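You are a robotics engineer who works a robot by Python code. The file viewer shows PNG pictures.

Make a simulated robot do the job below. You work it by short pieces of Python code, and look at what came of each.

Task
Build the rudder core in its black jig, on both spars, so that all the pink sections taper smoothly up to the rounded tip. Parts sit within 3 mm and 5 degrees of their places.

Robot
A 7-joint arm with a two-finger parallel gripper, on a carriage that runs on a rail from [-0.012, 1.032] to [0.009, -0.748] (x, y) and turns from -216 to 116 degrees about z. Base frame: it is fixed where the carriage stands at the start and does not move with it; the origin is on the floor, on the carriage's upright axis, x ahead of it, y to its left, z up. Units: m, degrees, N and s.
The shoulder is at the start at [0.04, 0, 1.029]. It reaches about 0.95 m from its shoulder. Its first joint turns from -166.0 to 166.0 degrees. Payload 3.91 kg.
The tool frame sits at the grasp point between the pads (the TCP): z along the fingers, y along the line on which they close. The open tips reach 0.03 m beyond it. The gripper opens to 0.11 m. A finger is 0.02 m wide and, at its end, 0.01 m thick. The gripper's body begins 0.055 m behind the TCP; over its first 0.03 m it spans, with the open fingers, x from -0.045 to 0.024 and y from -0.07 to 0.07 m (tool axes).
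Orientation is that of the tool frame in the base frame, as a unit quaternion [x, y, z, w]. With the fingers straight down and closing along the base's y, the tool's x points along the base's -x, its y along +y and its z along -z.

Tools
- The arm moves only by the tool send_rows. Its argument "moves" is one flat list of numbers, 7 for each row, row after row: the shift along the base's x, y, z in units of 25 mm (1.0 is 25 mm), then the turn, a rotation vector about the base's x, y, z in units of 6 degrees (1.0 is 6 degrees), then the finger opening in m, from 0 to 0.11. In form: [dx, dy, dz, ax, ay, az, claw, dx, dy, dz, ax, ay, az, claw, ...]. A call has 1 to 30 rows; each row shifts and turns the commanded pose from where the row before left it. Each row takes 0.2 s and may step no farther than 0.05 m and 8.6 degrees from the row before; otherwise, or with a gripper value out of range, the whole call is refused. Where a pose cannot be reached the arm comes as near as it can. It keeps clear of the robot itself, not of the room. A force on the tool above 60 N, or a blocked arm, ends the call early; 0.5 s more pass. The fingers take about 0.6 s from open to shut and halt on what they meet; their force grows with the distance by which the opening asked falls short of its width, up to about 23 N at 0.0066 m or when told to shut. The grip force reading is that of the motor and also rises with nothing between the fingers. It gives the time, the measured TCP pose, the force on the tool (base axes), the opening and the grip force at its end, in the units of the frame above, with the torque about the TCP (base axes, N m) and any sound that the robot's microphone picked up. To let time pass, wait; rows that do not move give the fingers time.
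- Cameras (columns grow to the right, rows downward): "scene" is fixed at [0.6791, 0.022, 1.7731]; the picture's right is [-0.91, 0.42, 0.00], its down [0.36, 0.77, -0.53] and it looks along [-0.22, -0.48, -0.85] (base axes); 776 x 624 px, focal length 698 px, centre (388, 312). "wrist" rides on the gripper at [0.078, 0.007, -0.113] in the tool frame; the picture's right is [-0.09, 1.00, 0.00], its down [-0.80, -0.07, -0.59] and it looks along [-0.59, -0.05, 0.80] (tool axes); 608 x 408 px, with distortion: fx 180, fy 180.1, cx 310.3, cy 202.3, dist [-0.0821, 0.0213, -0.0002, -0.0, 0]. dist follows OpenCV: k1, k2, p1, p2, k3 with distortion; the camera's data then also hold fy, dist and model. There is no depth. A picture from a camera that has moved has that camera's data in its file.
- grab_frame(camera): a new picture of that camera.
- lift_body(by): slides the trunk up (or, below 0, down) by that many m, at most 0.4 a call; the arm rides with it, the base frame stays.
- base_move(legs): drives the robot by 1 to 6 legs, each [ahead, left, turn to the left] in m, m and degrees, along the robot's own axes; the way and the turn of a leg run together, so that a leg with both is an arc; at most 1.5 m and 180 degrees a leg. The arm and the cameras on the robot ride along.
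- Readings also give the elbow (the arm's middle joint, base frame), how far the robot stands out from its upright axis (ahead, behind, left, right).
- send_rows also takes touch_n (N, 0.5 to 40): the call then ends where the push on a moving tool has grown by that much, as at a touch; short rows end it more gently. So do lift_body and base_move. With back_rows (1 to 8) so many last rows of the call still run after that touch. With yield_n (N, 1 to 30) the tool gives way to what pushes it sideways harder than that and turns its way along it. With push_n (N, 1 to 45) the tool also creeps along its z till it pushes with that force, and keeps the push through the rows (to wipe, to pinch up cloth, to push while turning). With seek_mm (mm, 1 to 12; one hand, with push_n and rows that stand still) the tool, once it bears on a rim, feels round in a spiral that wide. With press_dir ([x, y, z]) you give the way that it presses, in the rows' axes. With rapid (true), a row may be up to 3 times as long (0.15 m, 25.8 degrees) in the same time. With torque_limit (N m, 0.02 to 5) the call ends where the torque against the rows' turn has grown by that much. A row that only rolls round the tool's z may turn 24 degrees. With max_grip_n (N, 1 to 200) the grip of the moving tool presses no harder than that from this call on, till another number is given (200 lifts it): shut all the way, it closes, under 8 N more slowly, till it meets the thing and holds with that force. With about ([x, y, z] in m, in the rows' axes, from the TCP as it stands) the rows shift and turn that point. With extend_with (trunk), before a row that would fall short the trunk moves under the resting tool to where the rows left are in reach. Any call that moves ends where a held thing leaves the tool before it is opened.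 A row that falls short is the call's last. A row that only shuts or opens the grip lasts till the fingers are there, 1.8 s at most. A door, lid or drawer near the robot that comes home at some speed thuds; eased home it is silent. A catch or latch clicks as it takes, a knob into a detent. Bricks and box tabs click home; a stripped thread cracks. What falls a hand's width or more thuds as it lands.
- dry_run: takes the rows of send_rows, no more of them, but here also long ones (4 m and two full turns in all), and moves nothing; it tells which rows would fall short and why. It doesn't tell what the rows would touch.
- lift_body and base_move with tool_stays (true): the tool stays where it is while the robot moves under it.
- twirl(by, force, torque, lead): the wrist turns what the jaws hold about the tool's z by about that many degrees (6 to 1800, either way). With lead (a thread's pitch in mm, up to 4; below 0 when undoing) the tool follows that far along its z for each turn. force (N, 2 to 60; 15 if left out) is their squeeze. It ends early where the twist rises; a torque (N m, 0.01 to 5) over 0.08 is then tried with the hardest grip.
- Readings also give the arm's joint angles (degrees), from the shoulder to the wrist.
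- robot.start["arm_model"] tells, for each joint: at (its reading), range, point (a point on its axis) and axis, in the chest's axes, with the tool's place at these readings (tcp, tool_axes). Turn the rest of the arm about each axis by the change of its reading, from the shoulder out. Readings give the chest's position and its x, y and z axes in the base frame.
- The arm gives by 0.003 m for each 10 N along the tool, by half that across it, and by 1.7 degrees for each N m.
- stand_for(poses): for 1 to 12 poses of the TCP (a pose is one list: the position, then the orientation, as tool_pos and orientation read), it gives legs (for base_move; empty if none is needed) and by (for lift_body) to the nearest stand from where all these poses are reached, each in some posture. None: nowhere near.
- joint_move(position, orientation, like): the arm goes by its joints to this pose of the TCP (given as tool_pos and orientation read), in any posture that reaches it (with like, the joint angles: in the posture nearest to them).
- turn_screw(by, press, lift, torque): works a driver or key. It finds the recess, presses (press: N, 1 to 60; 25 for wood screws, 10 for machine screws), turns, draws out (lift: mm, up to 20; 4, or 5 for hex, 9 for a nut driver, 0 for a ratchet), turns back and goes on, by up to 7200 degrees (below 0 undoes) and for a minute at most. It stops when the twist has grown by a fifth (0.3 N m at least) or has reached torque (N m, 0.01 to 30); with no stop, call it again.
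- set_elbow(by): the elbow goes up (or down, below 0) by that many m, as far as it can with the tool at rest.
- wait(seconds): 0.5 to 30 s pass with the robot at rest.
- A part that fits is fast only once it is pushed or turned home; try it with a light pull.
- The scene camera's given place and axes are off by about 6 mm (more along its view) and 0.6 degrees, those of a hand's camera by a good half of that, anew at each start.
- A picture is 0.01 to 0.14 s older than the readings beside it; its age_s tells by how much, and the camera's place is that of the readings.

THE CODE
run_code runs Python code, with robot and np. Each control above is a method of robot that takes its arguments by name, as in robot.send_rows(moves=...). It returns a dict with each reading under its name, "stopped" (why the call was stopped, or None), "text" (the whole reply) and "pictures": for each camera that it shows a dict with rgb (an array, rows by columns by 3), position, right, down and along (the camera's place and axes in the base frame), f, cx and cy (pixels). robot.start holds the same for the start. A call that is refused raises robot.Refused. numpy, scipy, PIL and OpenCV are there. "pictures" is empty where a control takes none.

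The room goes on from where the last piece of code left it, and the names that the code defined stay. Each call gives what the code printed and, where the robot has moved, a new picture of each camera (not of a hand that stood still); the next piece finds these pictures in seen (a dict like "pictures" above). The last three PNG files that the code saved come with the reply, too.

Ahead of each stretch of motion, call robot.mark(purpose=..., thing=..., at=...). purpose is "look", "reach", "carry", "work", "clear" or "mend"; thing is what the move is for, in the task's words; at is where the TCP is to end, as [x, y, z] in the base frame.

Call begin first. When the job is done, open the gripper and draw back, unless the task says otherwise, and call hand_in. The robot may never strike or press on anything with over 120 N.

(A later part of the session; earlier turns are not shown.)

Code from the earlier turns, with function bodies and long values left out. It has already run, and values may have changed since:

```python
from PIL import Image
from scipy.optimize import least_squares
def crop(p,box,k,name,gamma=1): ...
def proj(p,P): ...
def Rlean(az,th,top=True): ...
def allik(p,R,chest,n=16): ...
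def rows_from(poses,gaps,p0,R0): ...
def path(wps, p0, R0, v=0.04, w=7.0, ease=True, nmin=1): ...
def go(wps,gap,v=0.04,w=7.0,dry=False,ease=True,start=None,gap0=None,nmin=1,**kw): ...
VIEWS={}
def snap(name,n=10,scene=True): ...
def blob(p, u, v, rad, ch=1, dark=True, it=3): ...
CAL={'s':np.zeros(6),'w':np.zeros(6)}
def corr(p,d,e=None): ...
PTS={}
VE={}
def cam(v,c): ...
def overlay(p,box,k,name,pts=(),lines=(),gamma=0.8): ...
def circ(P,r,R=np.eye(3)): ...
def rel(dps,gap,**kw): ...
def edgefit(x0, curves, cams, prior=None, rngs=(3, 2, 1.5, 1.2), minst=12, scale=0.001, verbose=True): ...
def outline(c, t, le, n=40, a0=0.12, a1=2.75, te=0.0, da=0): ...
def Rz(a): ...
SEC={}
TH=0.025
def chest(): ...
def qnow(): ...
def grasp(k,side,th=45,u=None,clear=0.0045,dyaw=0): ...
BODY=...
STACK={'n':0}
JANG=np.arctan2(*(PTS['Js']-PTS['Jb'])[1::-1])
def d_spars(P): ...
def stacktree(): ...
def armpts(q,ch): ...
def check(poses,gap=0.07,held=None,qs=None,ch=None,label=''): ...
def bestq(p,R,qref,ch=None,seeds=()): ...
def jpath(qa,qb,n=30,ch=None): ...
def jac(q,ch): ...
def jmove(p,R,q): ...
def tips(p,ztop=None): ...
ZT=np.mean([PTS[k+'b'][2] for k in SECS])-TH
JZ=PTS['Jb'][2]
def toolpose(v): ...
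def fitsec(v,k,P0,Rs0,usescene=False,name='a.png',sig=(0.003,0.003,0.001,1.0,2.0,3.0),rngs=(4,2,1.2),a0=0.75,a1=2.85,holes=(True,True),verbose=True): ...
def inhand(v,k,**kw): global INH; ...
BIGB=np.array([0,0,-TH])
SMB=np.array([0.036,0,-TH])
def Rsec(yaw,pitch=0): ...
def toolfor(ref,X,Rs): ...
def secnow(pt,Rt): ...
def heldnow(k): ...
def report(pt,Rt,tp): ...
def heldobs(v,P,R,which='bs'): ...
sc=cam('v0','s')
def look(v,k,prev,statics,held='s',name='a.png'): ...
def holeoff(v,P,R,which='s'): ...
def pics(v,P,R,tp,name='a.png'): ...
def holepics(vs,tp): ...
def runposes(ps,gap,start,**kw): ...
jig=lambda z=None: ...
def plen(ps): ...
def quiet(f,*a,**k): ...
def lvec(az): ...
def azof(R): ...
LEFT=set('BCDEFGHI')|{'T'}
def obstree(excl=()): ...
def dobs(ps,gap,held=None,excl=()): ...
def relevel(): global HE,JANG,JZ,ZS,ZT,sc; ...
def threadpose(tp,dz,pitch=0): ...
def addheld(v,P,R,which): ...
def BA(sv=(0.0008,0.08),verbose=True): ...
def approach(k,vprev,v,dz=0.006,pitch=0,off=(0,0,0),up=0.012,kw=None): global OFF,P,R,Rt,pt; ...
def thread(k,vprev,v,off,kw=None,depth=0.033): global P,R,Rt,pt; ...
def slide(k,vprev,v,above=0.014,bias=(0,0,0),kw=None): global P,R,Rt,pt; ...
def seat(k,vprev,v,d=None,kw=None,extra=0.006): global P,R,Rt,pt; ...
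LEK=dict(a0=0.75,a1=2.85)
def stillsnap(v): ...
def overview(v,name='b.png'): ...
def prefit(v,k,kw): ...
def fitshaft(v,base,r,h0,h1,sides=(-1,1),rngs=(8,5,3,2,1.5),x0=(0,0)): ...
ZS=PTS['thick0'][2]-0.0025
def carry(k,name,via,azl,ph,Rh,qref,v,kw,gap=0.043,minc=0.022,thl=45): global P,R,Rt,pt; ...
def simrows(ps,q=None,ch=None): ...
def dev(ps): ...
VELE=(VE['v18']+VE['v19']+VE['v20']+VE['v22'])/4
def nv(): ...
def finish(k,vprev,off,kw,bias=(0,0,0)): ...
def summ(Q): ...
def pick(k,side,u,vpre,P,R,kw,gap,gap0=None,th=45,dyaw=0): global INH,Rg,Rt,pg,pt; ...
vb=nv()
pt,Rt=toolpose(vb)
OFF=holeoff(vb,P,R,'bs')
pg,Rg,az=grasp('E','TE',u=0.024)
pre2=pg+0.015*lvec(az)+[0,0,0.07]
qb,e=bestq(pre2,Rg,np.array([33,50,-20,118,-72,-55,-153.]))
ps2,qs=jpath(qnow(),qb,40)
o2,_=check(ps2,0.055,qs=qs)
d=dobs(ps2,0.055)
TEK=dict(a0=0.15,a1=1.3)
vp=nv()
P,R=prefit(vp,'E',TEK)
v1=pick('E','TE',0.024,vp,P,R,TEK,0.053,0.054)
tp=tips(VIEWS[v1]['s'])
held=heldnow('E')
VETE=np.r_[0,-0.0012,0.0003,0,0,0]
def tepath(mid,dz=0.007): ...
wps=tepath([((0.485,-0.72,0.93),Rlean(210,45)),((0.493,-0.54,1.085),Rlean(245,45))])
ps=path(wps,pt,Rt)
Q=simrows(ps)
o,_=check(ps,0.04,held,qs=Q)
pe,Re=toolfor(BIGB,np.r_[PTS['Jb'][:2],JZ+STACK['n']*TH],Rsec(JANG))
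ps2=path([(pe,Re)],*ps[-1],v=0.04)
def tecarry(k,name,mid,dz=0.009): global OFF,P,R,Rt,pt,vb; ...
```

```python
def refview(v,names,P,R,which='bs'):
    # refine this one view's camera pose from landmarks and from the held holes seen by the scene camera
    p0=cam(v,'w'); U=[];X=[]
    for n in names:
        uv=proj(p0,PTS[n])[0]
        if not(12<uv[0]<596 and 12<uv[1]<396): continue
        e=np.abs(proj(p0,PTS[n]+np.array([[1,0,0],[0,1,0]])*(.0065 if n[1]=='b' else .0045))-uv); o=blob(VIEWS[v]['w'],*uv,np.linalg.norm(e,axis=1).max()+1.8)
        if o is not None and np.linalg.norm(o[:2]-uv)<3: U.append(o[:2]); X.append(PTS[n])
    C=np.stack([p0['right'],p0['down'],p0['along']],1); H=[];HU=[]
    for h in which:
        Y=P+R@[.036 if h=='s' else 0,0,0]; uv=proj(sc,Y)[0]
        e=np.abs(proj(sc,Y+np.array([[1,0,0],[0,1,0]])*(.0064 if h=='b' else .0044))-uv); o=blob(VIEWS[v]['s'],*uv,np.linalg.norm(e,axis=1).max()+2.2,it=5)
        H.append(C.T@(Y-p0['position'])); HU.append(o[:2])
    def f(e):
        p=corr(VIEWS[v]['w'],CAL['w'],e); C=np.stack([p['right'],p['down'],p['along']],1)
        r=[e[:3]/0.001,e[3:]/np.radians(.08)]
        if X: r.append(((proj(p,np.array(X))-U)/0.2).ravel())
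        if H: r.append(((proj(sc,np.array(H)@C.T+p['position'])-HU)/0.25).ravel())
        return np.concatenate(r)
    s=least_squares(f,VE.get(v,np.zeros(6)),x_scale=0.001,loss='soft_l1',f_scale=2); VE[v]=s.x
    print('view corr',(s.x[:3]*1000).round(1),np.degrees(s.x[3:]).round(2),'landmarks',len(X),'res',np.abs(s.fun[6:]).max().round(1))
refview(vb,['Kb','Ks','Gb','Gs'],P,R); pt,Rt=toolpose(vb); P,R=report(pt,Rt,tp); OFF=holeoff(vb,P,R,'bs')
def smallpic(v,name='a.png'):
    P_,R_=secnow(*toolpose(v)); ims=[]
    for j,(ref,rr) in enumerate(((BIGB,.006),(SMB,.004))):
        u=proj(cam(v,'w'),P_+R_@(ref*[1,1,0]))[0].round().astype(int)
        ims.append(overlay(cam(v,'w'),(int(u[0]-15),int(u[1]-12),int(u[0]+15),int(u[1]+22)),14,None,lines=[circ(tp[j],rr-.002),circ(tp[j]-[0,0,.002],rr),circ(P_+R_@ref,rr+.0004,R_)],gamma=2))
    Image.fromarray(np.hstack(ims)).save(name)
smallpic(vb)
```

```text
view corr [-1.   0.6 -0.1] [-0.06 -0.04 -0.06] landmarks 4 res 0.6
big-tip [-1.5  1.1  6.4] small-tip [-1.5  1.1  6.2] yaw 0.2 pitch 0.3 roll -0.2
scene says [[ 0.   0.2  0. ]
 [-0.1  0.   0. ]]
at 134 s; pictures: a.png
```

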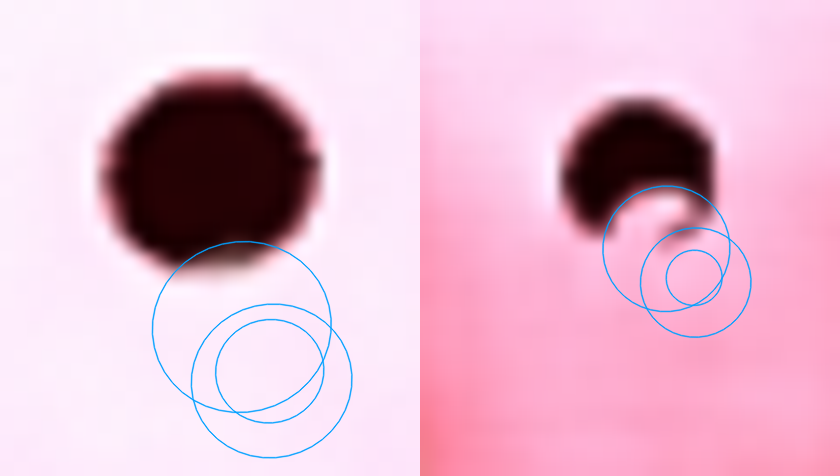

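```python
vl=finish('E',vb,OFF*0.5,TEK)
```

```text
shift [ 1.6 -1.1 -6.3]
stop: None | t 136.3 pos [0.4973, -0.3594, 1.0402] q [0.652, 0.655, 0.265, -0.273] F [-0.8, 0.3, 0.3] T [-0.02, 0.0, 0.0] gap 0.036 grip 15.4 
   J [-8.5, 25.0, -10.4, 115.2, -120.1, -60.9, -132.0] elbow [0.2396, -0.4805, 1.4349]
    {"joints allow a turn about the tool's z of": [310.0, -40.0]}
 corr mm [-0.   -0.02 -0.01] deg [ 0.    0.04 -0.1 ] grow [-0.01  0.  ]
big-tip [  1.2   3.1 213.2] small-tip [  1.1   3.1 213. ] yaw -0.1 pitch 0.3 roll -0.3
in-hand change deg 0.11 mm 0.03
clear [0.024 0.005 0.005 0.096] -0.0 [  -6.   39.   -7.  116. -111.  -54. -148.]
stop: None | t 137.8 pos [0.4983, -0.362, 0.942] q [0.651, 0.657, 0.266, -0.271] F [-0.5, 1.0, -0.3] T [0.0, 0.01, 0.0] gap 0.036 grip 15.8 
   J [-5.4, 36.6, -7.3, 116.6, -112.2, -54.5, -146.1] elbow [0.3019, -0.4832, 1.3911]
    {"joints allow a turn about the tool's z of": [320.0, -30.0]}
 corr mm [-0.29 -0.06  0.05] deg [-0.    0.27  0.29] grow [0.01 0.  ]
big-tip [ 1.1 -0.8 16.4] small-tip [ 1.2 -0.8 16.1] yaw 0.3 pitch 0.4 roll 0.2
tips [[1.4, -3.4], [1.2, -3.1]]
shift [-0.9  2.7] h 0.0164
stop: stopped in row 5: the force on the tool changed by as much as was asked; the commanded pose now lies on the row's line, as far along as the tool got | t 139.4 pos [0.4967, -0.3604, 0.9318] q [0.651, 0.656, 0.268, -0.27] F [0.3, 0.6, 0.5] T [0.08, 0.03, 0.0] gap 0.036 grip 14.9 
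   J [-6.3, 38.1, -8.0, 116.6, -110.5, -54.4, -147.8] elbow [0.3085, -0.4791, 1.3834]
    {"joints allow a turn about the tool's z of": [320.0, -60.0], 'stopped in row 5': "the force on the tool changed by as much as was asked; the commanded pose now lies on the row's line, as far along as the tool got"}
 corr mm [ 0.16  0.06 -0.03] deg [ 0.   -0.19 -0.14] grow [-0.  0.]
big-tip [-0.   1.1  3.9] small-tip [0.1 1.1 3.7] yaw 0.1 pitch 0.3 roll 0.3
tips [[-0.5, 0.2], [-0.0, 0.3]]
at 139 s; pictures: scene, wrist, a.png
```

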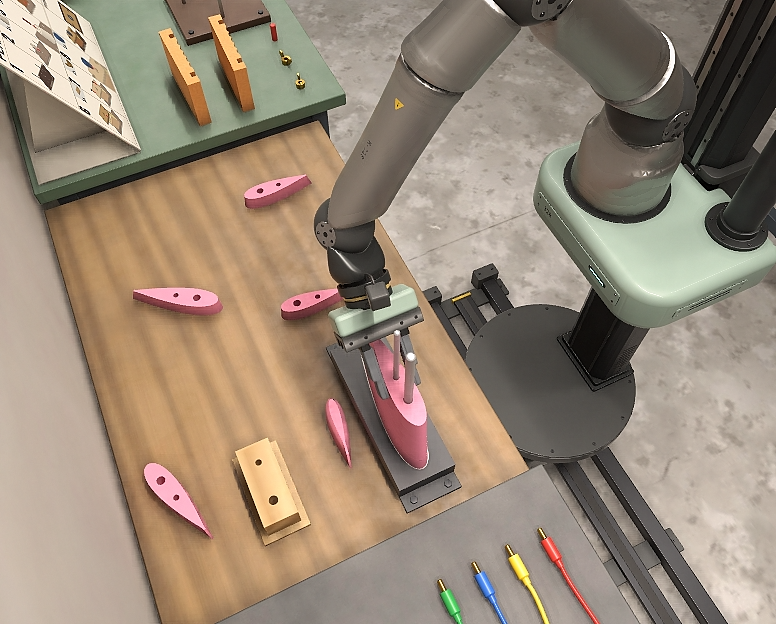

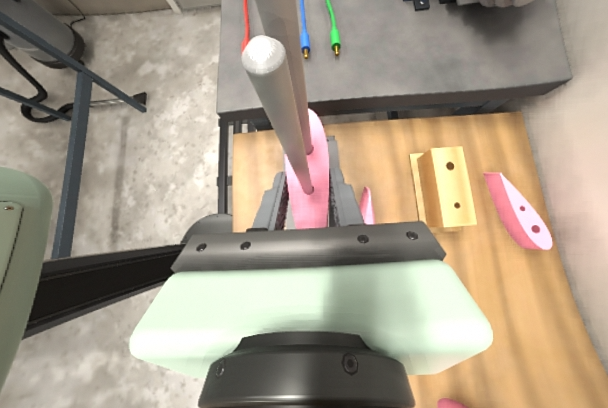

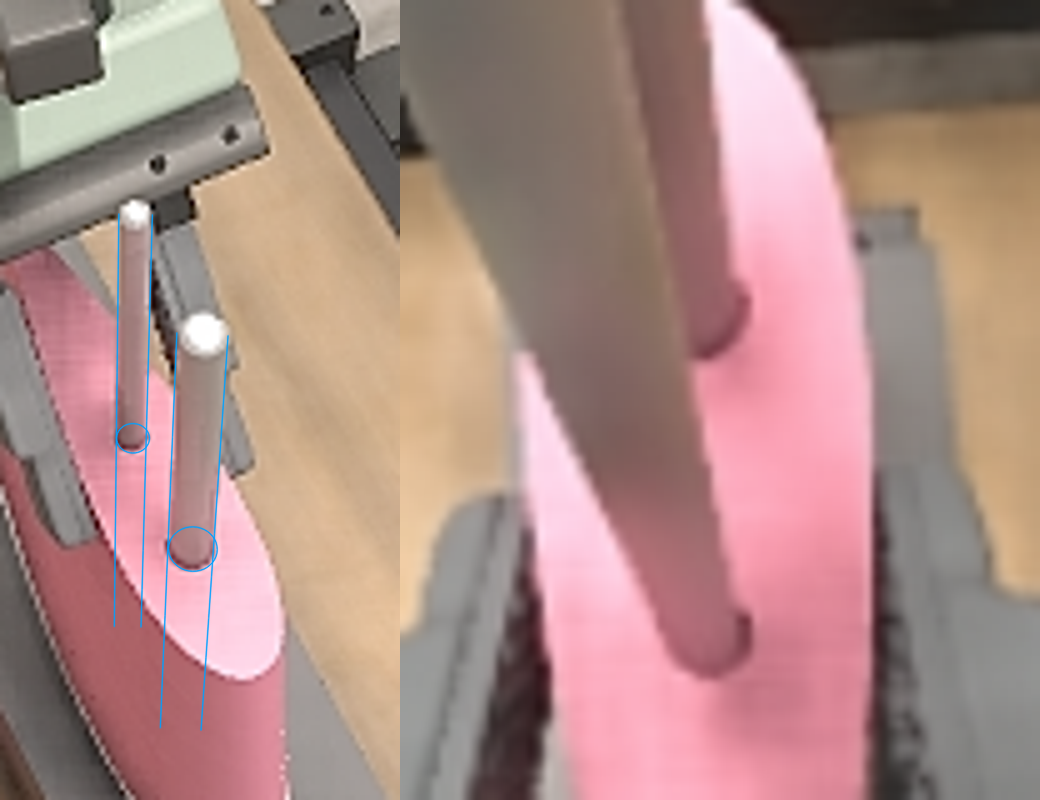

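```python
crop(VIEWS[vl]['s'],(350,330,450,480),7,'a.png',0.9)
# thickness from the lower outline of sections on the table, in hand views that saw their sides
def thick(v,k,side,c='w'):
    S=SEC[k]; p=cam(v,c); i=slice(5,35) if side<0 else slice(45,75)
    def cv(x,ci):
        f=lambda A,z:S['b']+A[i]@Rz(S['ang']).T-[0,0,z]
        T=lambda da:outline(S['c'],S['t'],S['le'],da=da); B=lambda da:outline(S['c']+.012,(S['c']*S['t']+.002)/(S['c']+.012),S['le']+.003,da=da)
        return [(f(T(0),x[1]),f(T(.001),x[1]),None),(f(B(0),x[0]),f(B(.001),x[0]),None)]
    x,M=edgefit([.025,0],cv,[p],rngs=(2,1.5),verbose=False); return round((x[0]-x[1])*1000,1)
for v,k,sd_ in (('v15','F',-1),('v15','F',1),('v28','F',1),('v28','F',-1),('v28','G',1),('v28','G',-1),('v36','I',1),('v36','I',-1)):
    S=SEC[k]; p=cam(v,'w'); n=Rz(S['ang'])@[0,sd_,0]
    if n@(p['position']-S['b'])>0: print(v,k,thick(v,k,sd_))
for k in 'FHI':
    S=SEC[k]
    for sd_ in(-1,1):
        if (Rz(S['ang'])@[0,sd_,0])@(sc['position']-S['b'])>0: print('scene',k,thick('v0',k,sd_,'s'))
print(tips(VIEWS[vl]['s']))
overlay(cam(vl,'w'),(230,10,330,110),7,'b.png',lines=[circ(tips(VIEWS[vl]['s'])[1],.002),circ(tips(VIEWS[vl]['s'])[1]-[0,0,.002],.004)],gamma=1.3);
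```

```text
v15 F 25.6
v28 F 25.9
v28 G 25.7
v36 I 26.5
scene F 26.3
scene H 25.4
scene I 25.7
[[ 0.4964 -0.3166  1.0422]
 [ 0.4972 -0.3524  1.0422]]
at 139 s; pictures: a.png, b.png
```

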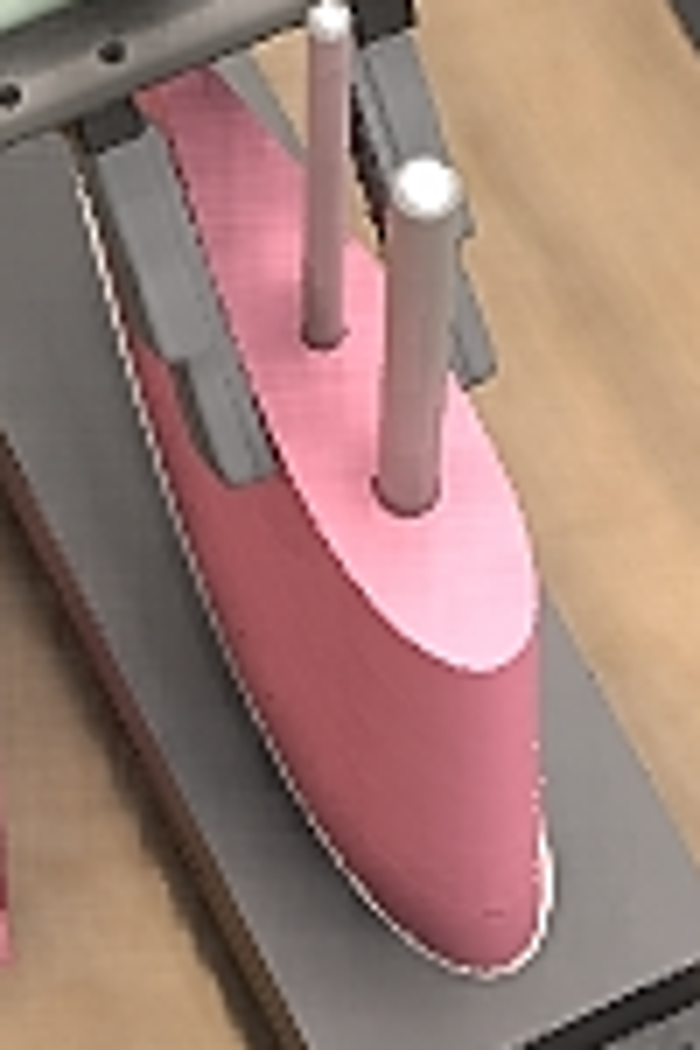

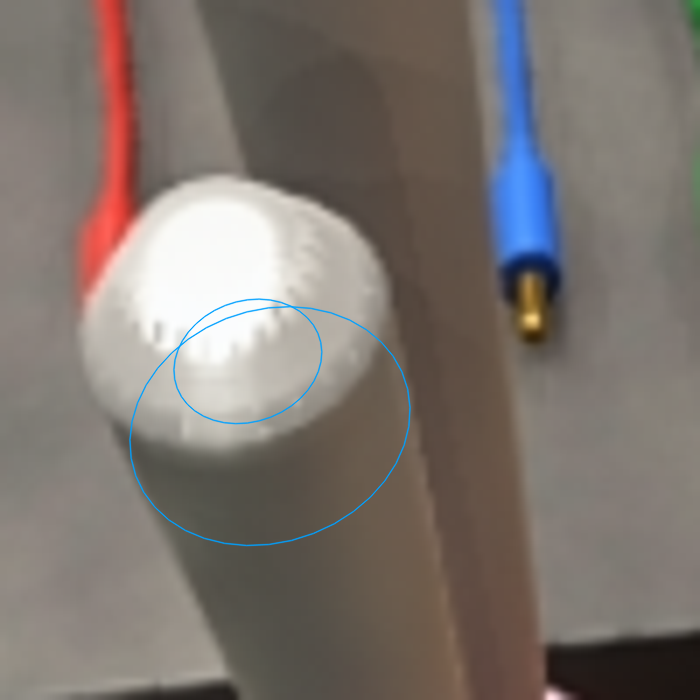

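```python
ztop=ZT+TH; TH=0.0258; ZT=ztop-TH; BIGB=np.array([0,0,-TH]); SMB=np.array([0.036,0,-TH])
STACK['n']=5
pg,Rg,az=grasp('F','LE',u=0.001); az0=azof(Rt); pre2=pg+0.015*lvec(az)+[0,0,0.05]
for q in allik(pre2,Rg,chest(),14): print(q.round())
for via,azl,th in (((0.505,-0.44,0.99),268,45),((0.53,-0.50,0.99),255,45)):
  wps=[(pt+0.035*lvec(az0)+[0,0,0.04],Rt),(via,Rlean(azl,th))]
  ps1=path(wps,pt,Rt); Q=simrows(ps1); o1,_=quiet(check,ps1,0.052,qs=Q)
  for sd_ in ([20,60,0,95,-120,30,-60],[0,60,-25,95,-40,-20,-120],[10,60,-10,95,-80,20,-80]):
    qb,e=bestq(pre2,Rg,np.array(sd_,float)); ps2,qs=jpath(Q[-1],qb,40); o2,_=quiet(check,ps2,0.052,qs=qs); d=quiet(dobs,ps2,0.052)
    print(via,o1[1:,:4].min(0).round(3),o2[:,:8].min(0).round(3),d.min(0).round(3),np.round(dev(ps2),2),round(min(p[2] for p,R_ in ps2)-pre2[2],3),qb.round())
```

```text
[  27.   57.   22.  100. -130.   35.  -45.]
[-20.  64. -40. 101. 158.  16.  67.]
[ 48.  72.  53. 100.  47. -54. 111.]
[-25.  69. -48. 100. -35. -20. -94.]
[ 23.  56.  17. 100.  49. -32. 139.]
(0.505, -0.44, 0.99) [0.072 0.032 0.032 0.156] [ 0.059  0.009  0.009  0.122  0.848  0.808  0.932 -0.72 ] [0.072 0.029 0.029] [0.04 0.05] -0.001 [  16.   55.    8.  100. -134.   27.  -33.]
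(0.505, -0.44, 0.99) [0.072 0.032 0.032 0.156] [ 0.066  0.03   0.03   0.117  0.848  0.813  0.932 -0.725] [0.073 0.031 0.031] [0.08 0.08] 0.0 [ -16.   61.  -34.  100.   -9.  -15. -130.]
(0.505, -0.44, 0.99) [0.072 0.032 0.032 0.156] [ 0.06   0.009  0.009  0.122  0.848  0.808  0.932 -0.72 ] [0.072 0.03  0.03 ] [0.04 0.05] -0.001 [  15.   55.    6.  100. -134.   26.  -31.]
(0.53, -0.5, 0.99) [0.072 0.031 0.031 0.155] [ 0.092  0.051  0.051  0.122  0.848  0.807  0.932 -0.72 ] [0.071 0.03  0.03 ] [0.04 0.05] -0.002 [  16.   55.    8.  100. -134.   27.  -33.]
(0.53, -0.5, 0.99) [0.072 0.031 0.031 0.155] [ 0.102  0.056  0.056  0.117  0.848  0.813  0.932 -0.724] [0.073 0.031 0.031] [0.06 0.07] 0.0 [ -16.   61.  -34.  100.   -9.  -15. -130.]
(0.53, -0.5, 0.99) [0.072 0.031 0.031 0.155] [ 0.092  0.051  0.051  0.122  0.848  0.807  0.932 -0.72 ] [0.072 0.031 0.031] [0.04 0.05] -0.001 [  15.   55.    6.  100. -134.   26.  -31.]
at 139 s; pictures: none, as the robot has not moved
```

```python
robot.mark(purpose='clear',thing='fifth pink section',at=[0.53,-0.50,0.99])
rel([(0,0,0)],0.053)
go([(pt+0.035*lvec(az0)+[0,0,0.04],Rt),((0.53,-0.50,0.99),Rlean(255,45))],0.052,start=(pt,Rt))
pre2=pg+0.015*lvec(az)+[0,0,0.055]
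qb,e=bestq(pre2,Rg,np.array([18,55,10,100,-132,28,-36.])); ps2,qs=jpath(qnow(),qb,40); o2,_=check(ps2,0.052,qs=qs); d=dobs(ps2,0.052)
assert o2[:,:4].min()>0.03 and d.min()>0.025
robot.mark(purpose='reach',thing='sixth pink section',at=pg.tolist())
jmove(pre2,Rg,qb)
vp=nv(); P,R=prefit(vp,'F',LEK)
```

```text
stop: None | t 139.9 pos [0.4967, -0.3604, 0.9317] q [0.651, 0.656, 0.268, -0.27] F [0.8, -0.1, 0.1] T [0.03, -0.03, 0.01] gap 0.0532 grip 0.1 
   J [-6.3, 38.1, -8.0, 116.6, -110.5, -54.4, -147.9] elbow [0.3085, -0.4791, 1.3834]
    {'mean force': [0.09, 0.08, 0.01], "joints allow a turn about the tool's z of": [320.0, -60.0]}
stop: None | t 141.4 pos [0.5283, -0.4976, 0.9878] q [0.731, 0.564, 0.303, -0.236] F [-0.2, 0.3, -0.6] T [0.0, -0.01, 0.0] gap 0.0522 grip 0.0 
   J [4.6, 32.9, -15.4, 114.1, -114.4, -61.7, -141.0] elbow [0.2816, -0.5297, 1.4076]
    {"joints allow a turn about the tool's z of": [320.0, -30.0]}
 min: body,fing,held,arm to core | zbody zheld zarm | -xmax ymin -ikerr
   [ 0.091  0.049  0.049  0.124  0.853  0.811  0.937 -0.72  -0.717  0.   ] [12  3  3 39 39 33 39 39 39  0] n 40 J end [  16.   54.    8.  101. -133.   27.  -33.]
   others: body,fing,held [0.076 0.035 0.035] [36 37 37]
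stop: None | t 144.1 pos [0.6767, -0.67, 0.8464] q [0.887, -0.26, 0.367, 0.107] F [1.8, 1.1, -0.5] T [-0.02, 0.04, -0.04] gap 0.0522 grip 0.1 
   J [16.9, 54.5, 8.8, 101.0, -133.5, 27.6, -33.0] elbow [0.3621, -0.5934, 1.2999]
fit rms px 0.18 n 128
 corr mm [ 2.31 -0.75 -0.64] deg [-0.   -0.01  0.  ] grow [0.13 0.  ]
tips [[-0.7, 0.1], [-0.3, -0.2]]
at 144 s; pictures: scene, wrist, a.png, b.png
```

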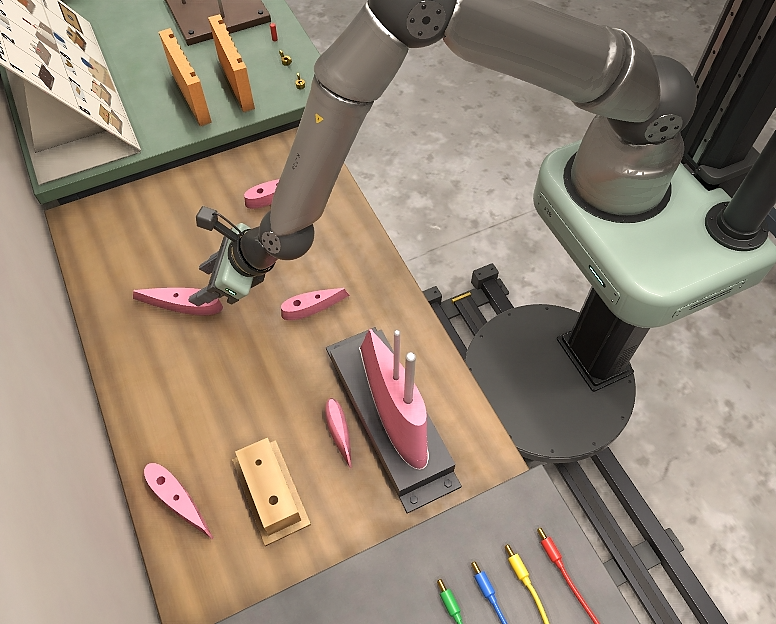

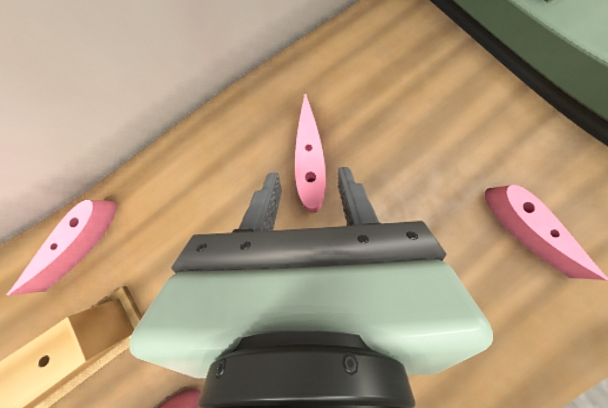

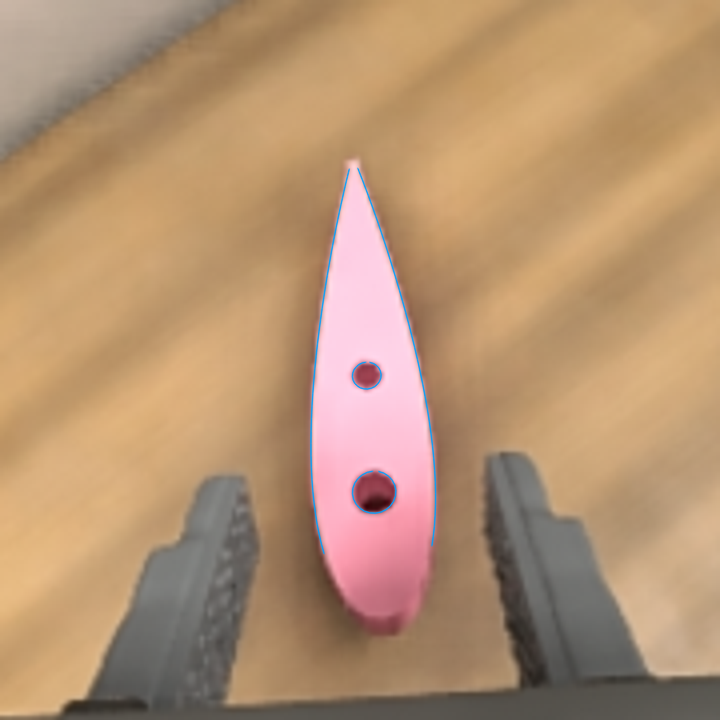

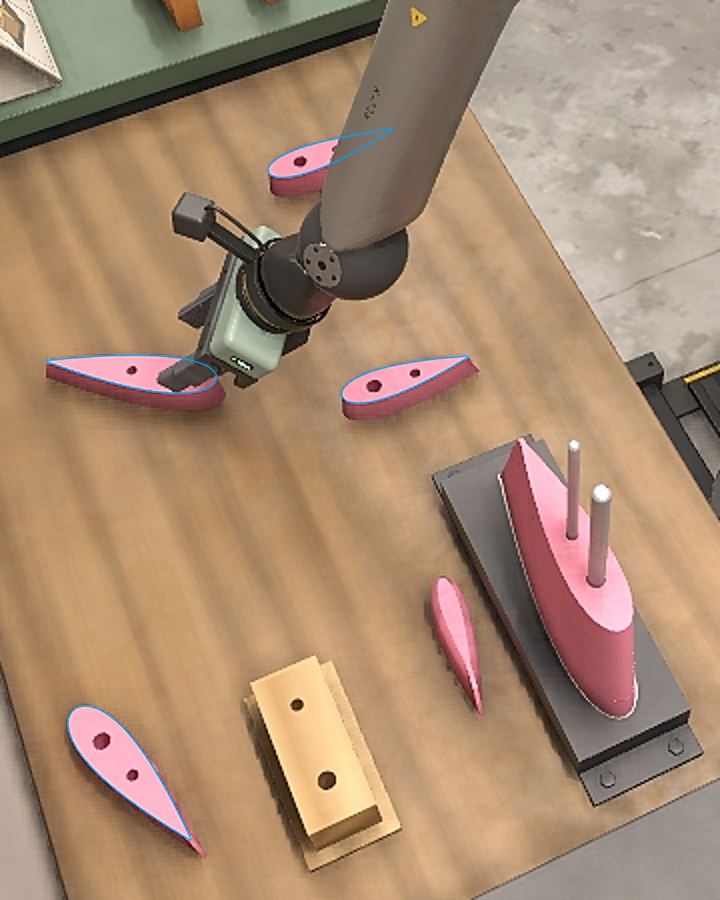

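```python
v1=pick('F','LE',0.001,vp,P,R,LEK,0.051,0.052)
tp=tips(VIEWS[vp]['s']); print((tp-jig(ZS))*1000,(tips(VIEWS[v1]['s'])-jig(ZS))*1000)
held=heldnow('F')
pp,Rp=threadpose(tp,0.010)
for m in ([((0.66,-0.63,0.93),Rlean(140,45)),((0.58,-0.46,1.09),Rlean(115,43))],[((0.66,-0.63,0.93),Rlean(138,45)),((0.59,-0.46,1.09),Rlean(108,42))]):
    wps=[(pt+[0,0,.03],Rt)]+m+[(pp+[0.018,-0.035,0.04],Rlean(95,41)),(pp+[0.001,-.003,.016],Rlean(azof(Rp),44)),(pp,Rp)]
    ps=path(wps,pt,Rt); Q=simrows(ps); o,_=check(ps,0.038,held,qs=Q); print(summ(Q),o[:,2].round(3),o[:,1].round(3))
    print(robot.dry_run(moves=rows_from(ps,[0]*len(ps),pt,Rt))['text'])
```

```text
others: body,fing,held [0.047 0.091 0.091] [4 4 4]
stop: None | t 145.5 pos [0.6908, -0.6778, 0.7888] q [0.887, -0.259, 0.367, 0.107] F [-0.6, 0.9, 0.0] T [0.01, -0.02, 0.02] gap 0.0522 grip 0.0 
   J [17.9, 63.2, 9.4, 94.3, -137.3, 29.3, -31.2] elbow [0.3843, -0.6044, 1.2507]
    {"joints allow a turn about the tool's z of": [280.0, -190.0]}
 corr mm [-1.1  -0.31 -0.76] deg [-0.   -0.01  0.03] grow [0.03 0.  ]
err [-0.5  0.7  2. ]
stop: None | t 146.9 pos [0.6909, -0.6777, 0.7889] q [0.887, -0.259, 0.368, 0.106] F [0.3, -0.7, -0.6] T [0.02, -0.02, 0.01] gap 0.0353 grip 13.7 
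   J [17.9, 63.2, 9.5, 94.3, -137.3, 29.3, -31.2] elbow [0.3843, -0.6044, 1.2507]
    {'mean force': [-0.05, 0.16, 0.18], "joints allow a turn about the tool's z of": [280.0, -190.0]}
fit rms px 0.20 n 128
 corr mm [ 0.26 -0.04 -0.1 ] deg [-0.   -0.17 -0.03] grow [0.03 0.  ]
in hand [ 0.0099 -0.0001  0.0179]
[[-0.6838  0.0826  0.    ]
 [-0.2943 -0.1759  0.    ]] [[-0.6701  0.1335  0.    ]
 [-0.2818 -0.1761  0.    ]]
 min: body,fing,held,arm to core | zbody zheld zarm | -xmax ymin -ikerr
   [ 0.073  0.018  0.009  0.102  0.816  0.778  0.9   -0.808 -0.755  0.   ] [10 15 15  6  0  0  0  0  0  0] n 16 J end [-26.  36.  17.  89. -42.  92. -36.]
end [-26.  36.  17.  89. -42.  92. -36.] maxstep 12 J3 3..18 J5 -135..-41 J6 25..92 J7 -63..-32 [0.257 0.251 0.238 0.222 0.207 0.188 0.17  0.158 0.151 0.116 0.083 0.056 0.048 0.044 0.023 0.009] [0.229 0.233 0.224 0.209 0.197 0.189 0.184 0.165 0.139 0.118 0.097 0.072 0.052 0.05  0.03  0.018]
every row is in reach
 min: body,fing,held,arm to core | zbody zheld zarm | -xmax ymin -ikerr
   [ 0.078  0.018  0.009  0.104  0.816  0.778  0.9   -0.808 -0.755  0.   ] [10 15 15  6  0  0  0  0  0  0] n 16 J end [-26.  36.  18.  89. -42.  92. -36.]
end [-26.  36.  18.  89. -42.  92. -36.] maxstep 13 J3 3..18 J5 -135..-41 J6 26..92 J7 -63..-32 [0.257 0.251 0.237 0.222 0.207 0.189 0.172 0.162 0.152 0.119 0.087 0.059 0.048 0.044 0.023 0.009] [0.229 0.233 0.224 0.21  0.199 0.189 0.184 0.166 0.139 0.118 0.096 0.071 0.052 0.05  0.03  0.018]
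every row is in reach
at 147 s; pictures: scene, wrist, a.png
```

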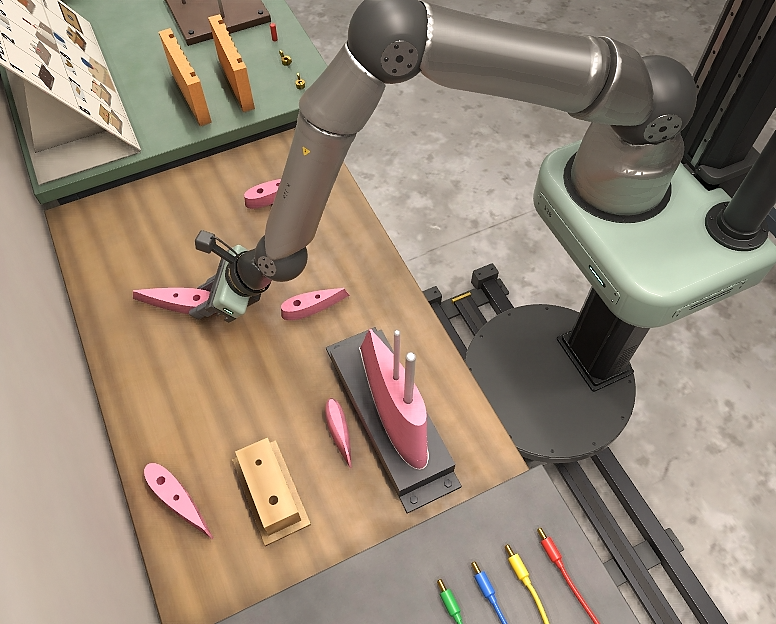

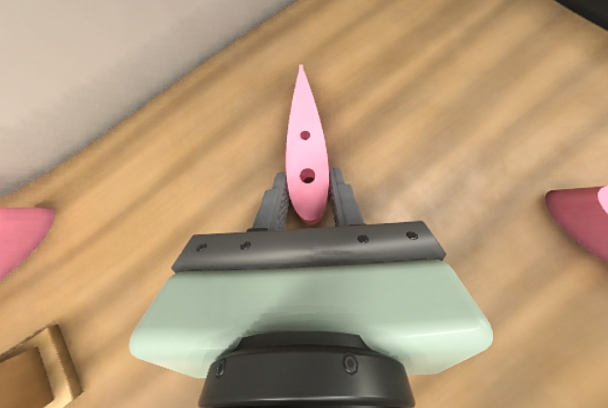

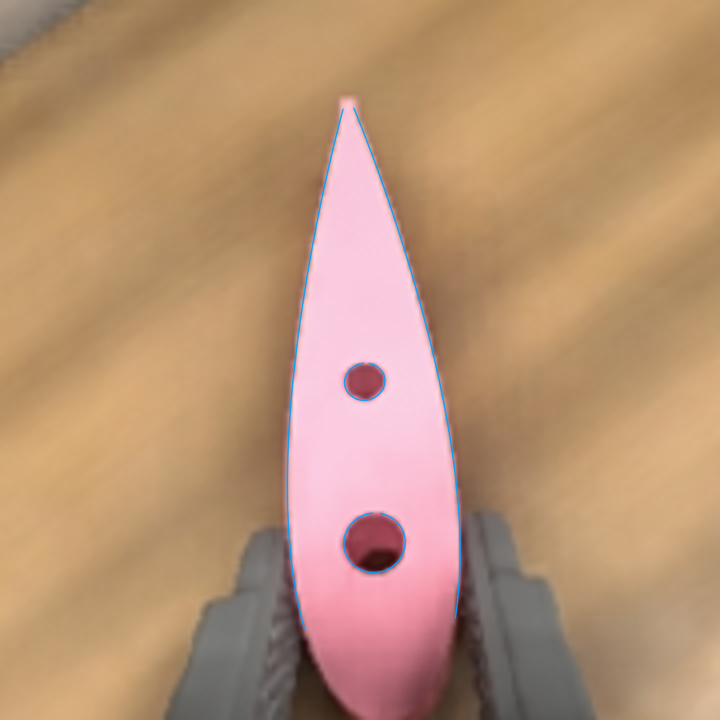

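```python
pe,Re=toolfor(BIGB,np.r_[PTS['Jb'][:2],JZ+STACK['n']*TH],Rsec(JANG))
robot.mark(purpose='carry',thing='sixth pink section',at=pe.tolist())
wps=[(pt+[0,0,.03],Rt),((0.66,-0.63,0.93),Rlean(140,45)),((0.58,-0.46,1.09),Rlean(115,43)),(pp+[0.018,-0.035,0.04],Rlean(95,41)),(pp+[0.001,-.003,.016],Rlean(azof(Rp),44)),(pp,Rp)]
r=go(wps,0.0,start=(pt,Rt)); LEFT.discard('F')
vb=nv(); snap(vb); VE[vb]=VELE.copy()
P,R=inhand(vb,'F',sig=(0.002,0.002,0.0005,1,1.5,3),name=None,**LEK); pt,Rt=toolpose(vb); report(pt,Rt,tp); holeoff(vb,P,R,'bs')
refview(vb,['Kb','Ks','Gb','Gs','Hb','Hs'],P,R); pt,Rt=toolpose(vb); P,R=report(pt,Rt,tp); OFF=holeoff(vb,P,R,'bs'); smallpic(vb); pics(vb,P,R,tp,'b.png')
```

```text
stop: None | t 150.6 pos [0.4933, -0.2951, 1.0857] q [0.661, -0.647, 0.272, 0.265] F [-0.2, 0.2, 0.6] T [0.02, 0.04, 0.0] gap 0.0353 grip 13.1 
   J [-26.7, 35.4, 16.4, 89.3, -41.0, 91.7, -36.1] elbow [0.2632, -0.381, 1.3993]
    {"joints allow a turn about the tool's z of": [290.0, -150.0]}
fit rms px 0.21 n 128
 corr mm [ 0.11  0.02 -0.09] deg [-0.03 -0.18 -0.02] grow [0.05 0.  ]
big-tip [-0.9  1.6 12.2] small-tip [-0.9  1.8 12.2] yaw 0.7 pitch 0.0 roll -0.0
scene says [[-0.4 -0.8  0. ]
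 [-0.5 -0.7  0. ]]
view corr [-0.4  0.4  0.5] [-0.03  0.12  0.02] landmarks 6 res 0.7
big-tip [-1.4  1.2 12.7] small-tip [-1.3  1.4 12.7] yaw 0.7 pitch -0.0 roll -0.1
scene says [[ 0.1 -0.1  0. ]
 [ 0.1 -0.   0. ]]
at 151 s; pictures: scene, wrist, a.png, b.png
```

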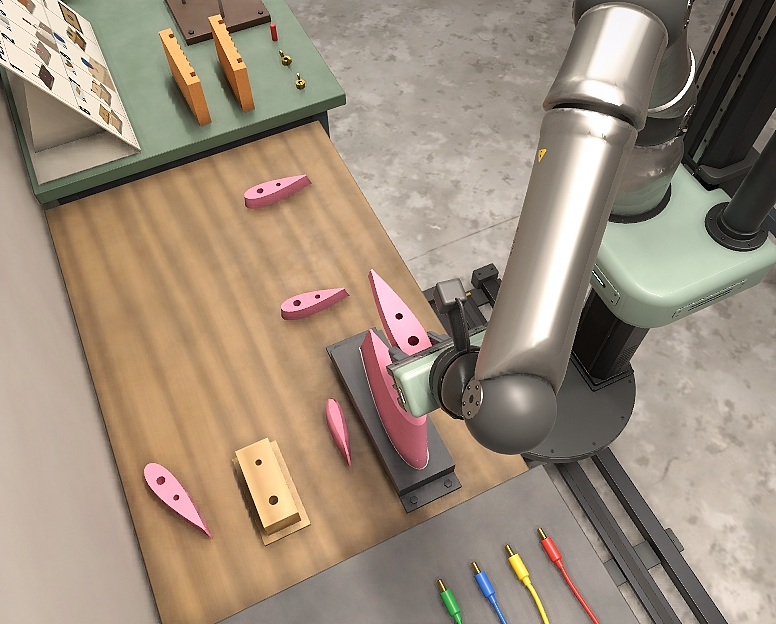

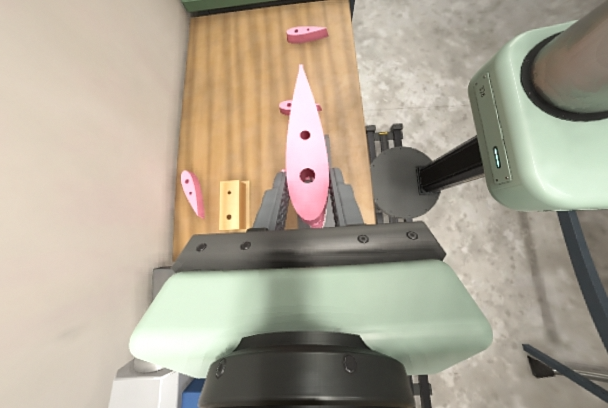

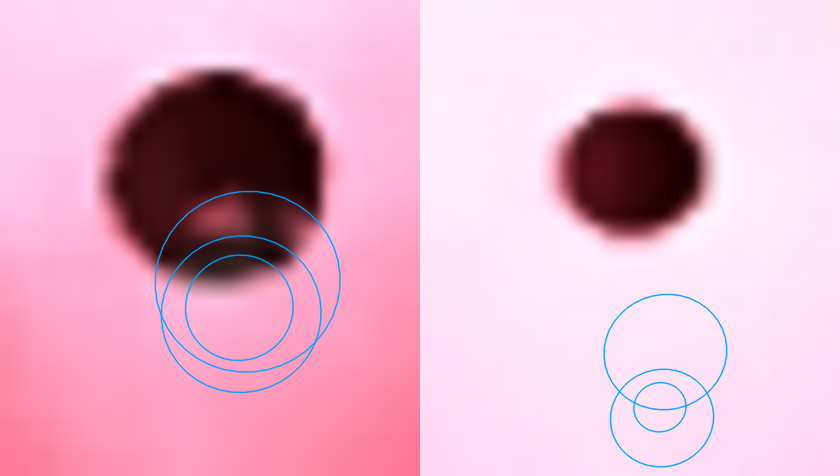

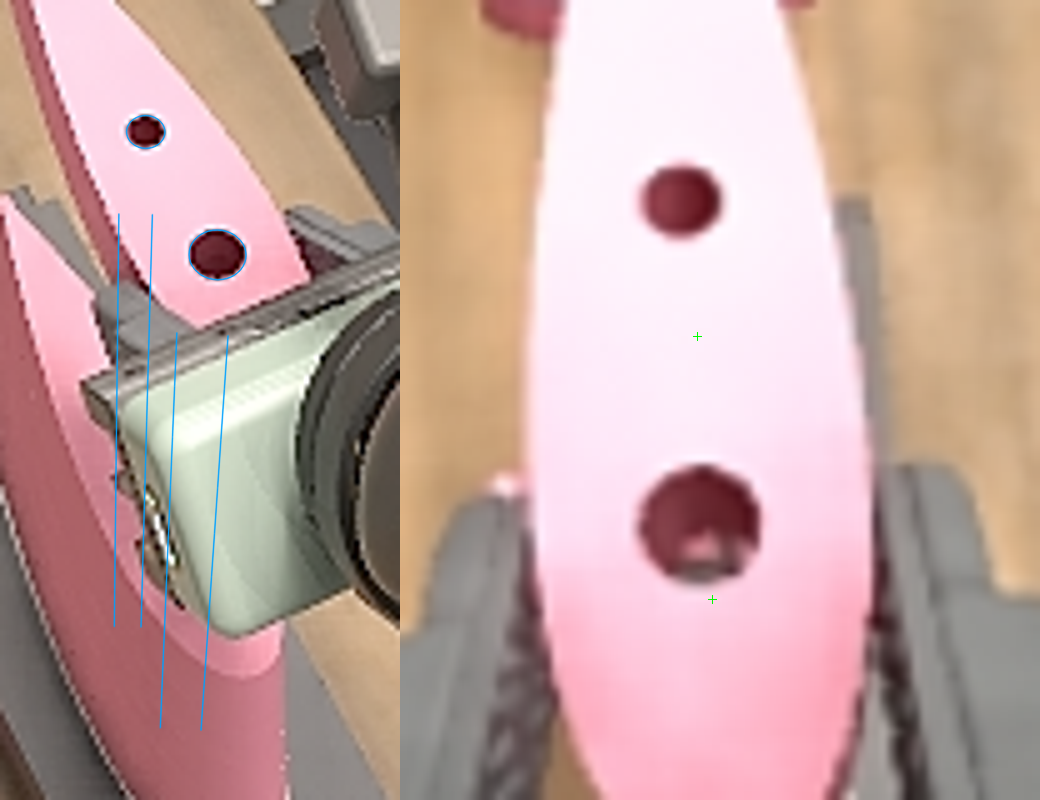

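```python
vl=finish('F',vb,OFF*0.5,LEK)
```

```text
shift [  1.3  -1.3 -12.7]
stop: None | t 153.3 pos [0.4961, -0.2947, 1.0374] q [0.661, -0.647, 0.272, 0.265] F [-0.1, 0.3, 0.7] T [0.0, -0.02, 0.02] gap 0.0353 grip 13.8 
   J [-26.0, 39.7, 17.2, 90.8, -42.6, 87.9, -32.2] elbow [0.2854, -0.3758, 1.3774]
    {"joints allow a turn about the tool's z of": [290.0, -150.0]}
 corr mm [-0.28 -0.03 -0.07] deg [ 0.   -0.35 -0.01] grow [-0.05  0.  ]
big-tip [  1.    2.4 211.8] small-tip [  1.5   2.3 212. ] yaw 0.8 pitch -0.4 roll -0.2
in-hand change deg 0.35 mm 0.29
clear [0.035 0.008 0.008 0.105] -0.0 [-27.  47.  16.  92. -44.  81. -26.]
stop: None | t 154.7 pos [0.4942, -0.3004, 0.9688] q [0.658, -0.651, 0.271, 0.264] F [-0.7, 0.2, 0.5] T [0.0, -0.01, 0.01] gap 0.0353 grip 13.7 
   J [-26.5, 45.3, 15.9, 93.1, -44.0, 81.4, -27.1] elbow [0.3062, -0.3621, 1.3511]
    {"joints allow a turn about the tool's z of": [280.0, -160.0]}
 corr mm [ 0.22  0.03 -0.06] deg [ 0.05  1.89 -0.34] grow [-0.05  0.  ]
big-tip [-3.4 -2.6 15. ] small-tip [-3.5 -2.7 13.8] yaw -0.2 pitch 1.9 roll 0.0
tips [[-2.5, -3.4], [-2.4, -3.6]]
shift [1.9 3.3] h 0.015
stop: stopped in row 7: the force on the tool changed by as much as was asked; the commanded pose now lies on the row's line, as far along as the tool got | t 156.7 pos [0.4959, -0.2964, 0.9543] q [0.655, -0.654, 0.27, 0.265] F [0.3, -0.9, 0.6] T [-0.07, -0.02, 0.01] gap 0.0353 grip 13.7 
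   J [-27.0, 47.4, 15.5, 91.7, -44.0, 81.1, -26.3] elbow [0.3117, -0.3565, 1.3392]
    {"joints allow a turn about the tool's z of": [280.0, -160.0], 'stopped in row 7': "the force on the tool changed by as much as was asked; the commanded pose now lies on the row's line, as far along as the tool got"}
 corr mm [-0.2  -0.03 -0.09] deg [ 0.08  0.09 -0.11] grow [-0.05  0.  ]
big-tip [-1.   2.5  1.6] small-tip [-1.5  2.4  0.5] yaw -0.8 pitch 1.8 roll 0.1
tips [[0.2, 1.3], [-0.3, 1.2]]
at 157 s; pictures: scene, wrist, a.png
```

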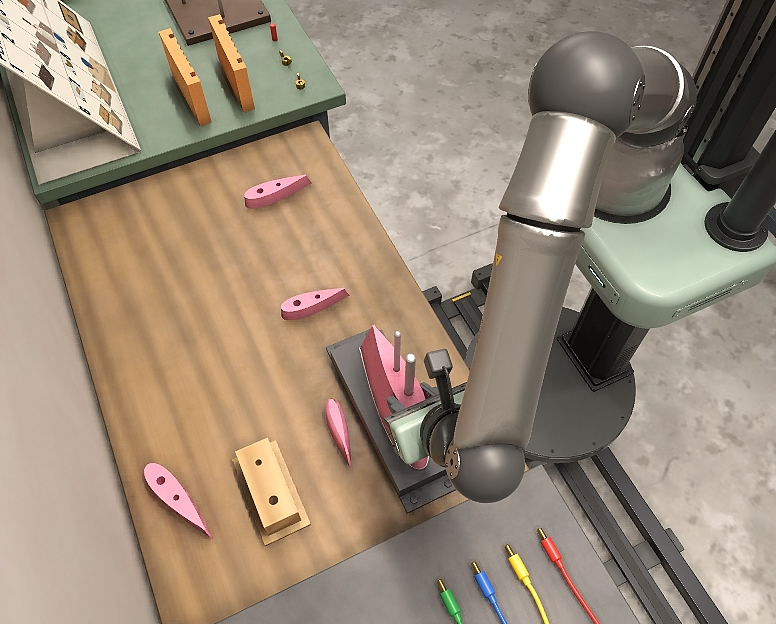

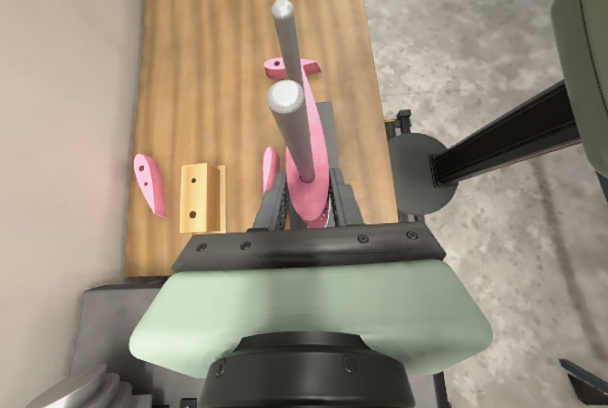

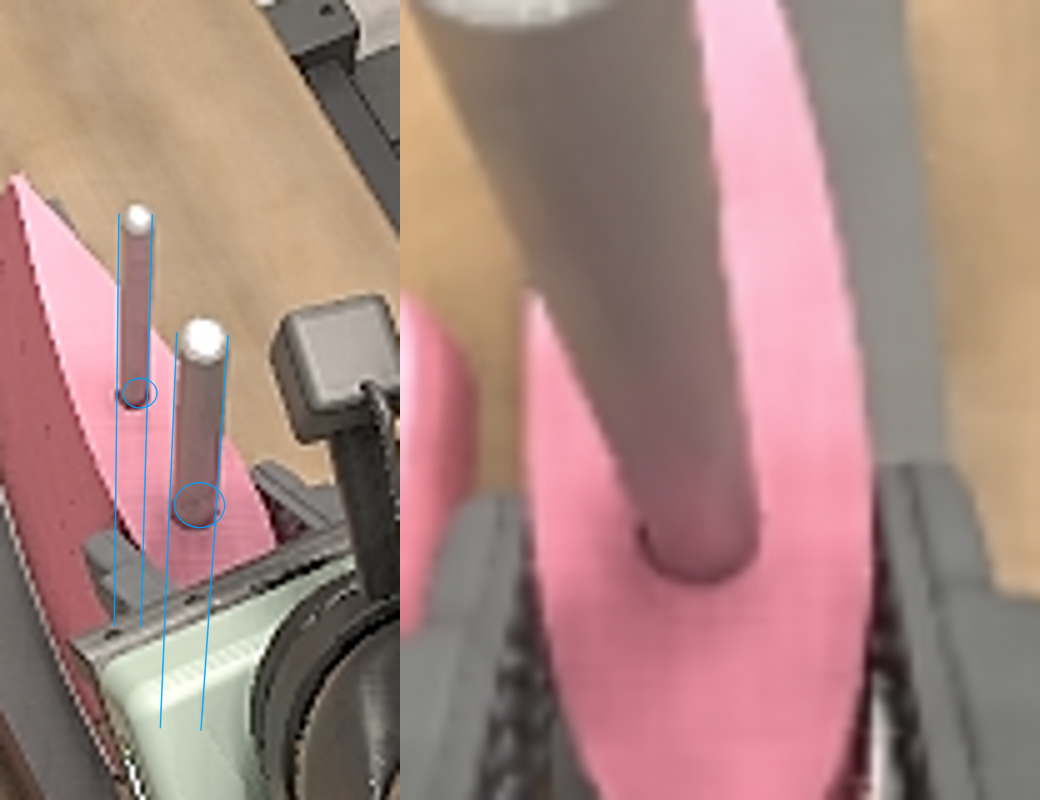

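```python
STACK['n']=6
def railx(y): return 0.0048+(y+0.504)*(-0.021/1.78)
for th,dy in ((45,0),(50,0),(45,8),(50,8),(45,14)):
    pg,Rg,az=grasp('G','TE',th=th,u=0.018,dyaw=dy); B=BODY@Rg.T+pg
    d=quiet(dobs,[(pg,Rg)],0.05,excl=('G',)); wr=pg-0.205*Rg[:,2]
    print('th',th,'dyaw',dy,'wrist',wr.round(3),'xmax',B[:,0].max().round(3),'others',d.round(3))
    for yb in (-0.12,-0.17,-0.22):
        s=''
        for zb in (1.109,1.05,1.0):
            ch=np.array([railx(yb),yb,zb]); q,e=bestq(pg,Rg,np.array([5,80,0,40,-70,45,-40.]),ch=ch)
            A=armpts(q,ch); cl=min(d_spars(A).min(),stacktree().query(A)[0].min())-.055
            s+=' | z%.2f e%.1f J4 %d cl %.3f'%(zb,e,q[3],cl)
        print('   y',yb,s,q.round())
```

```text
th 45 dyaw 0 wrist [ 0.777 -0.236  0.937] xmax 0.887 others [[0.013 0.044 0.044]]
   y -0.12  | z1.11 e18.4 J4 11 cl 0.044 | z1.05 e8.8 J4 11 cl 0.037 | z1.00 e3.7 J4 11 cl 0.032 [   9.   89.    4.   12.  -48.   61. -104.]
   y -0.17  | z1.11 e12.7 J4 11 cl 0.031 | z1.05 e3.0 J4 11 cl 0.021 | z1.00 e0.0 J4 20 cl 0.021 [  6.  85.   5.  21. -52.  61. -97.]
   y -0.22  | z1.11 e9.8 J4 11 cl 0.019 | z1.05 e0.3 J4 14 cl 0.009 | z1.00 e0.0 J4 25 cl 0.014 [  2.  82.   5.  26. -53.  62. -92.]
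th 50 dyaw 0 wrist [ 0.771 -0.223  0.922] xmax 0.884 others [[0.009 0.041 0.041]]
   y -0.12  | z1.11 e15.6 J4 11 cl 0.046 | z1.05 e4.9 J4 11 cl 0.042 | z1.00 e0.1 J4 18 cl 0.040 [  9.  87.   4.  18. -56.  58. -96.]
   y -0.17  | z1.11 e10.6 J4 11 cl 0.032 | z1.05 e0.2 J4 15 cl 0.027 | z1.00 e0.0 J4 27 cl 0.031 [  5.  83.   3.  27. -58.  58. -89.]
   y -0.22  | z1.11 e8.4 J4 11 cl 0.018 | z1.05 e0.0 J4 21 cl 0.019 | z1.00 e0.0 J4 30 cl 0.020 [  1.  81.   4.  30. -59.  61. -85.]
th 45 dyaw 8 wrist [ 0.756 -0.246  0.937] xmax 0.877 others [[0.008 0.039 0.039]]
   y -0.12  | z1.11 e2.5 J4 12 cl 0.037 | z1.05 e0.0 J4 29 cl 0.046 | z1.00 e0.0 J4 34 cl 0.042 [  12.   78.    5.   34.  -55.   48. -100.]
   y -0.17  | z1.11 e0.0 J4 24 cl 0.034 | z1.05 e0.0 J4 35 cl 0.032 | z1.00 e0.0 J4 39 cl 0.031 [  8.  76.   5.  40. -57.  49. -94.]
   y -0.22  | z1.11 e0.0 J4 29 cl 0.016 | z1.05 e0.0 J4 38 cl 0.014 | z1.00 e0.0 J4 42 cl 0.013 [  4.  75.   5.  42. -58.  51. -90.]
th 50 dyaw 8 wrist [ 0.749 -0.234  0.922] xmax 0.874 others [[0.003 0.034 0.034]]
   y -0.12  | z1.11 e0.1 J4 20 cl 0.046 | z1.05 e0.0 J4 34 cl 0.052 | z1.00 e0.0 J4 39 cl 0.048 [ 10.  77.   3.  40. -62.  45. -91.]
   y -0.17  | z1.11 e0.0 J4 29 cl 0.042 | z1.05 e0.0 J4 39 cl 0.041 | z1.00 e0.0 J4 43 cl 0.040 [  6.  75.   3.  44. -64.  47. -86.]
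   y -0.22  | z1.11 e0.0 J4 32 cl 0.024 | z1.05 e0.0 J4 41 cl 0.023 | z1.00 e0.0 J4 45 cl 0.022 [  2.  74.   3.  45. -64.  50. -82.]
th 45 dyaw 14 wrist [ 0.741 -0.256  0.937] xmax 0.869 others [[0.008 0.035 0.035]]
   y -0.12  | z1.11 e0.0 J4 30 cl 0.042 | z1.05 e0.0 J4 39 cl 0.040 | z1.00 e0.0 J4 42 cl 0.039 [  13.   74.    6.   43.  -58.   41. -100.]
   y -0.17  | z1.11 e0.0 J4 36 cl 0.026 | z1.05 e0.0 J4 44 cl 0.024 | z1.00 e0.0 J4 47 cl 0.022 [  9.  72.   5.  47. -60.  42. -94.]
   y -0.22  | z1.11 e0.0 J4 39 cl 0.011 | z1.05 e0.0 J4 46 cl 0.008 | z1.00 e0.0 J4 49 cl 0.005 [  5.  71.   5.  50. -61.  44. -90.]
at 157 s; pictures: none, as the robot has not moved
```

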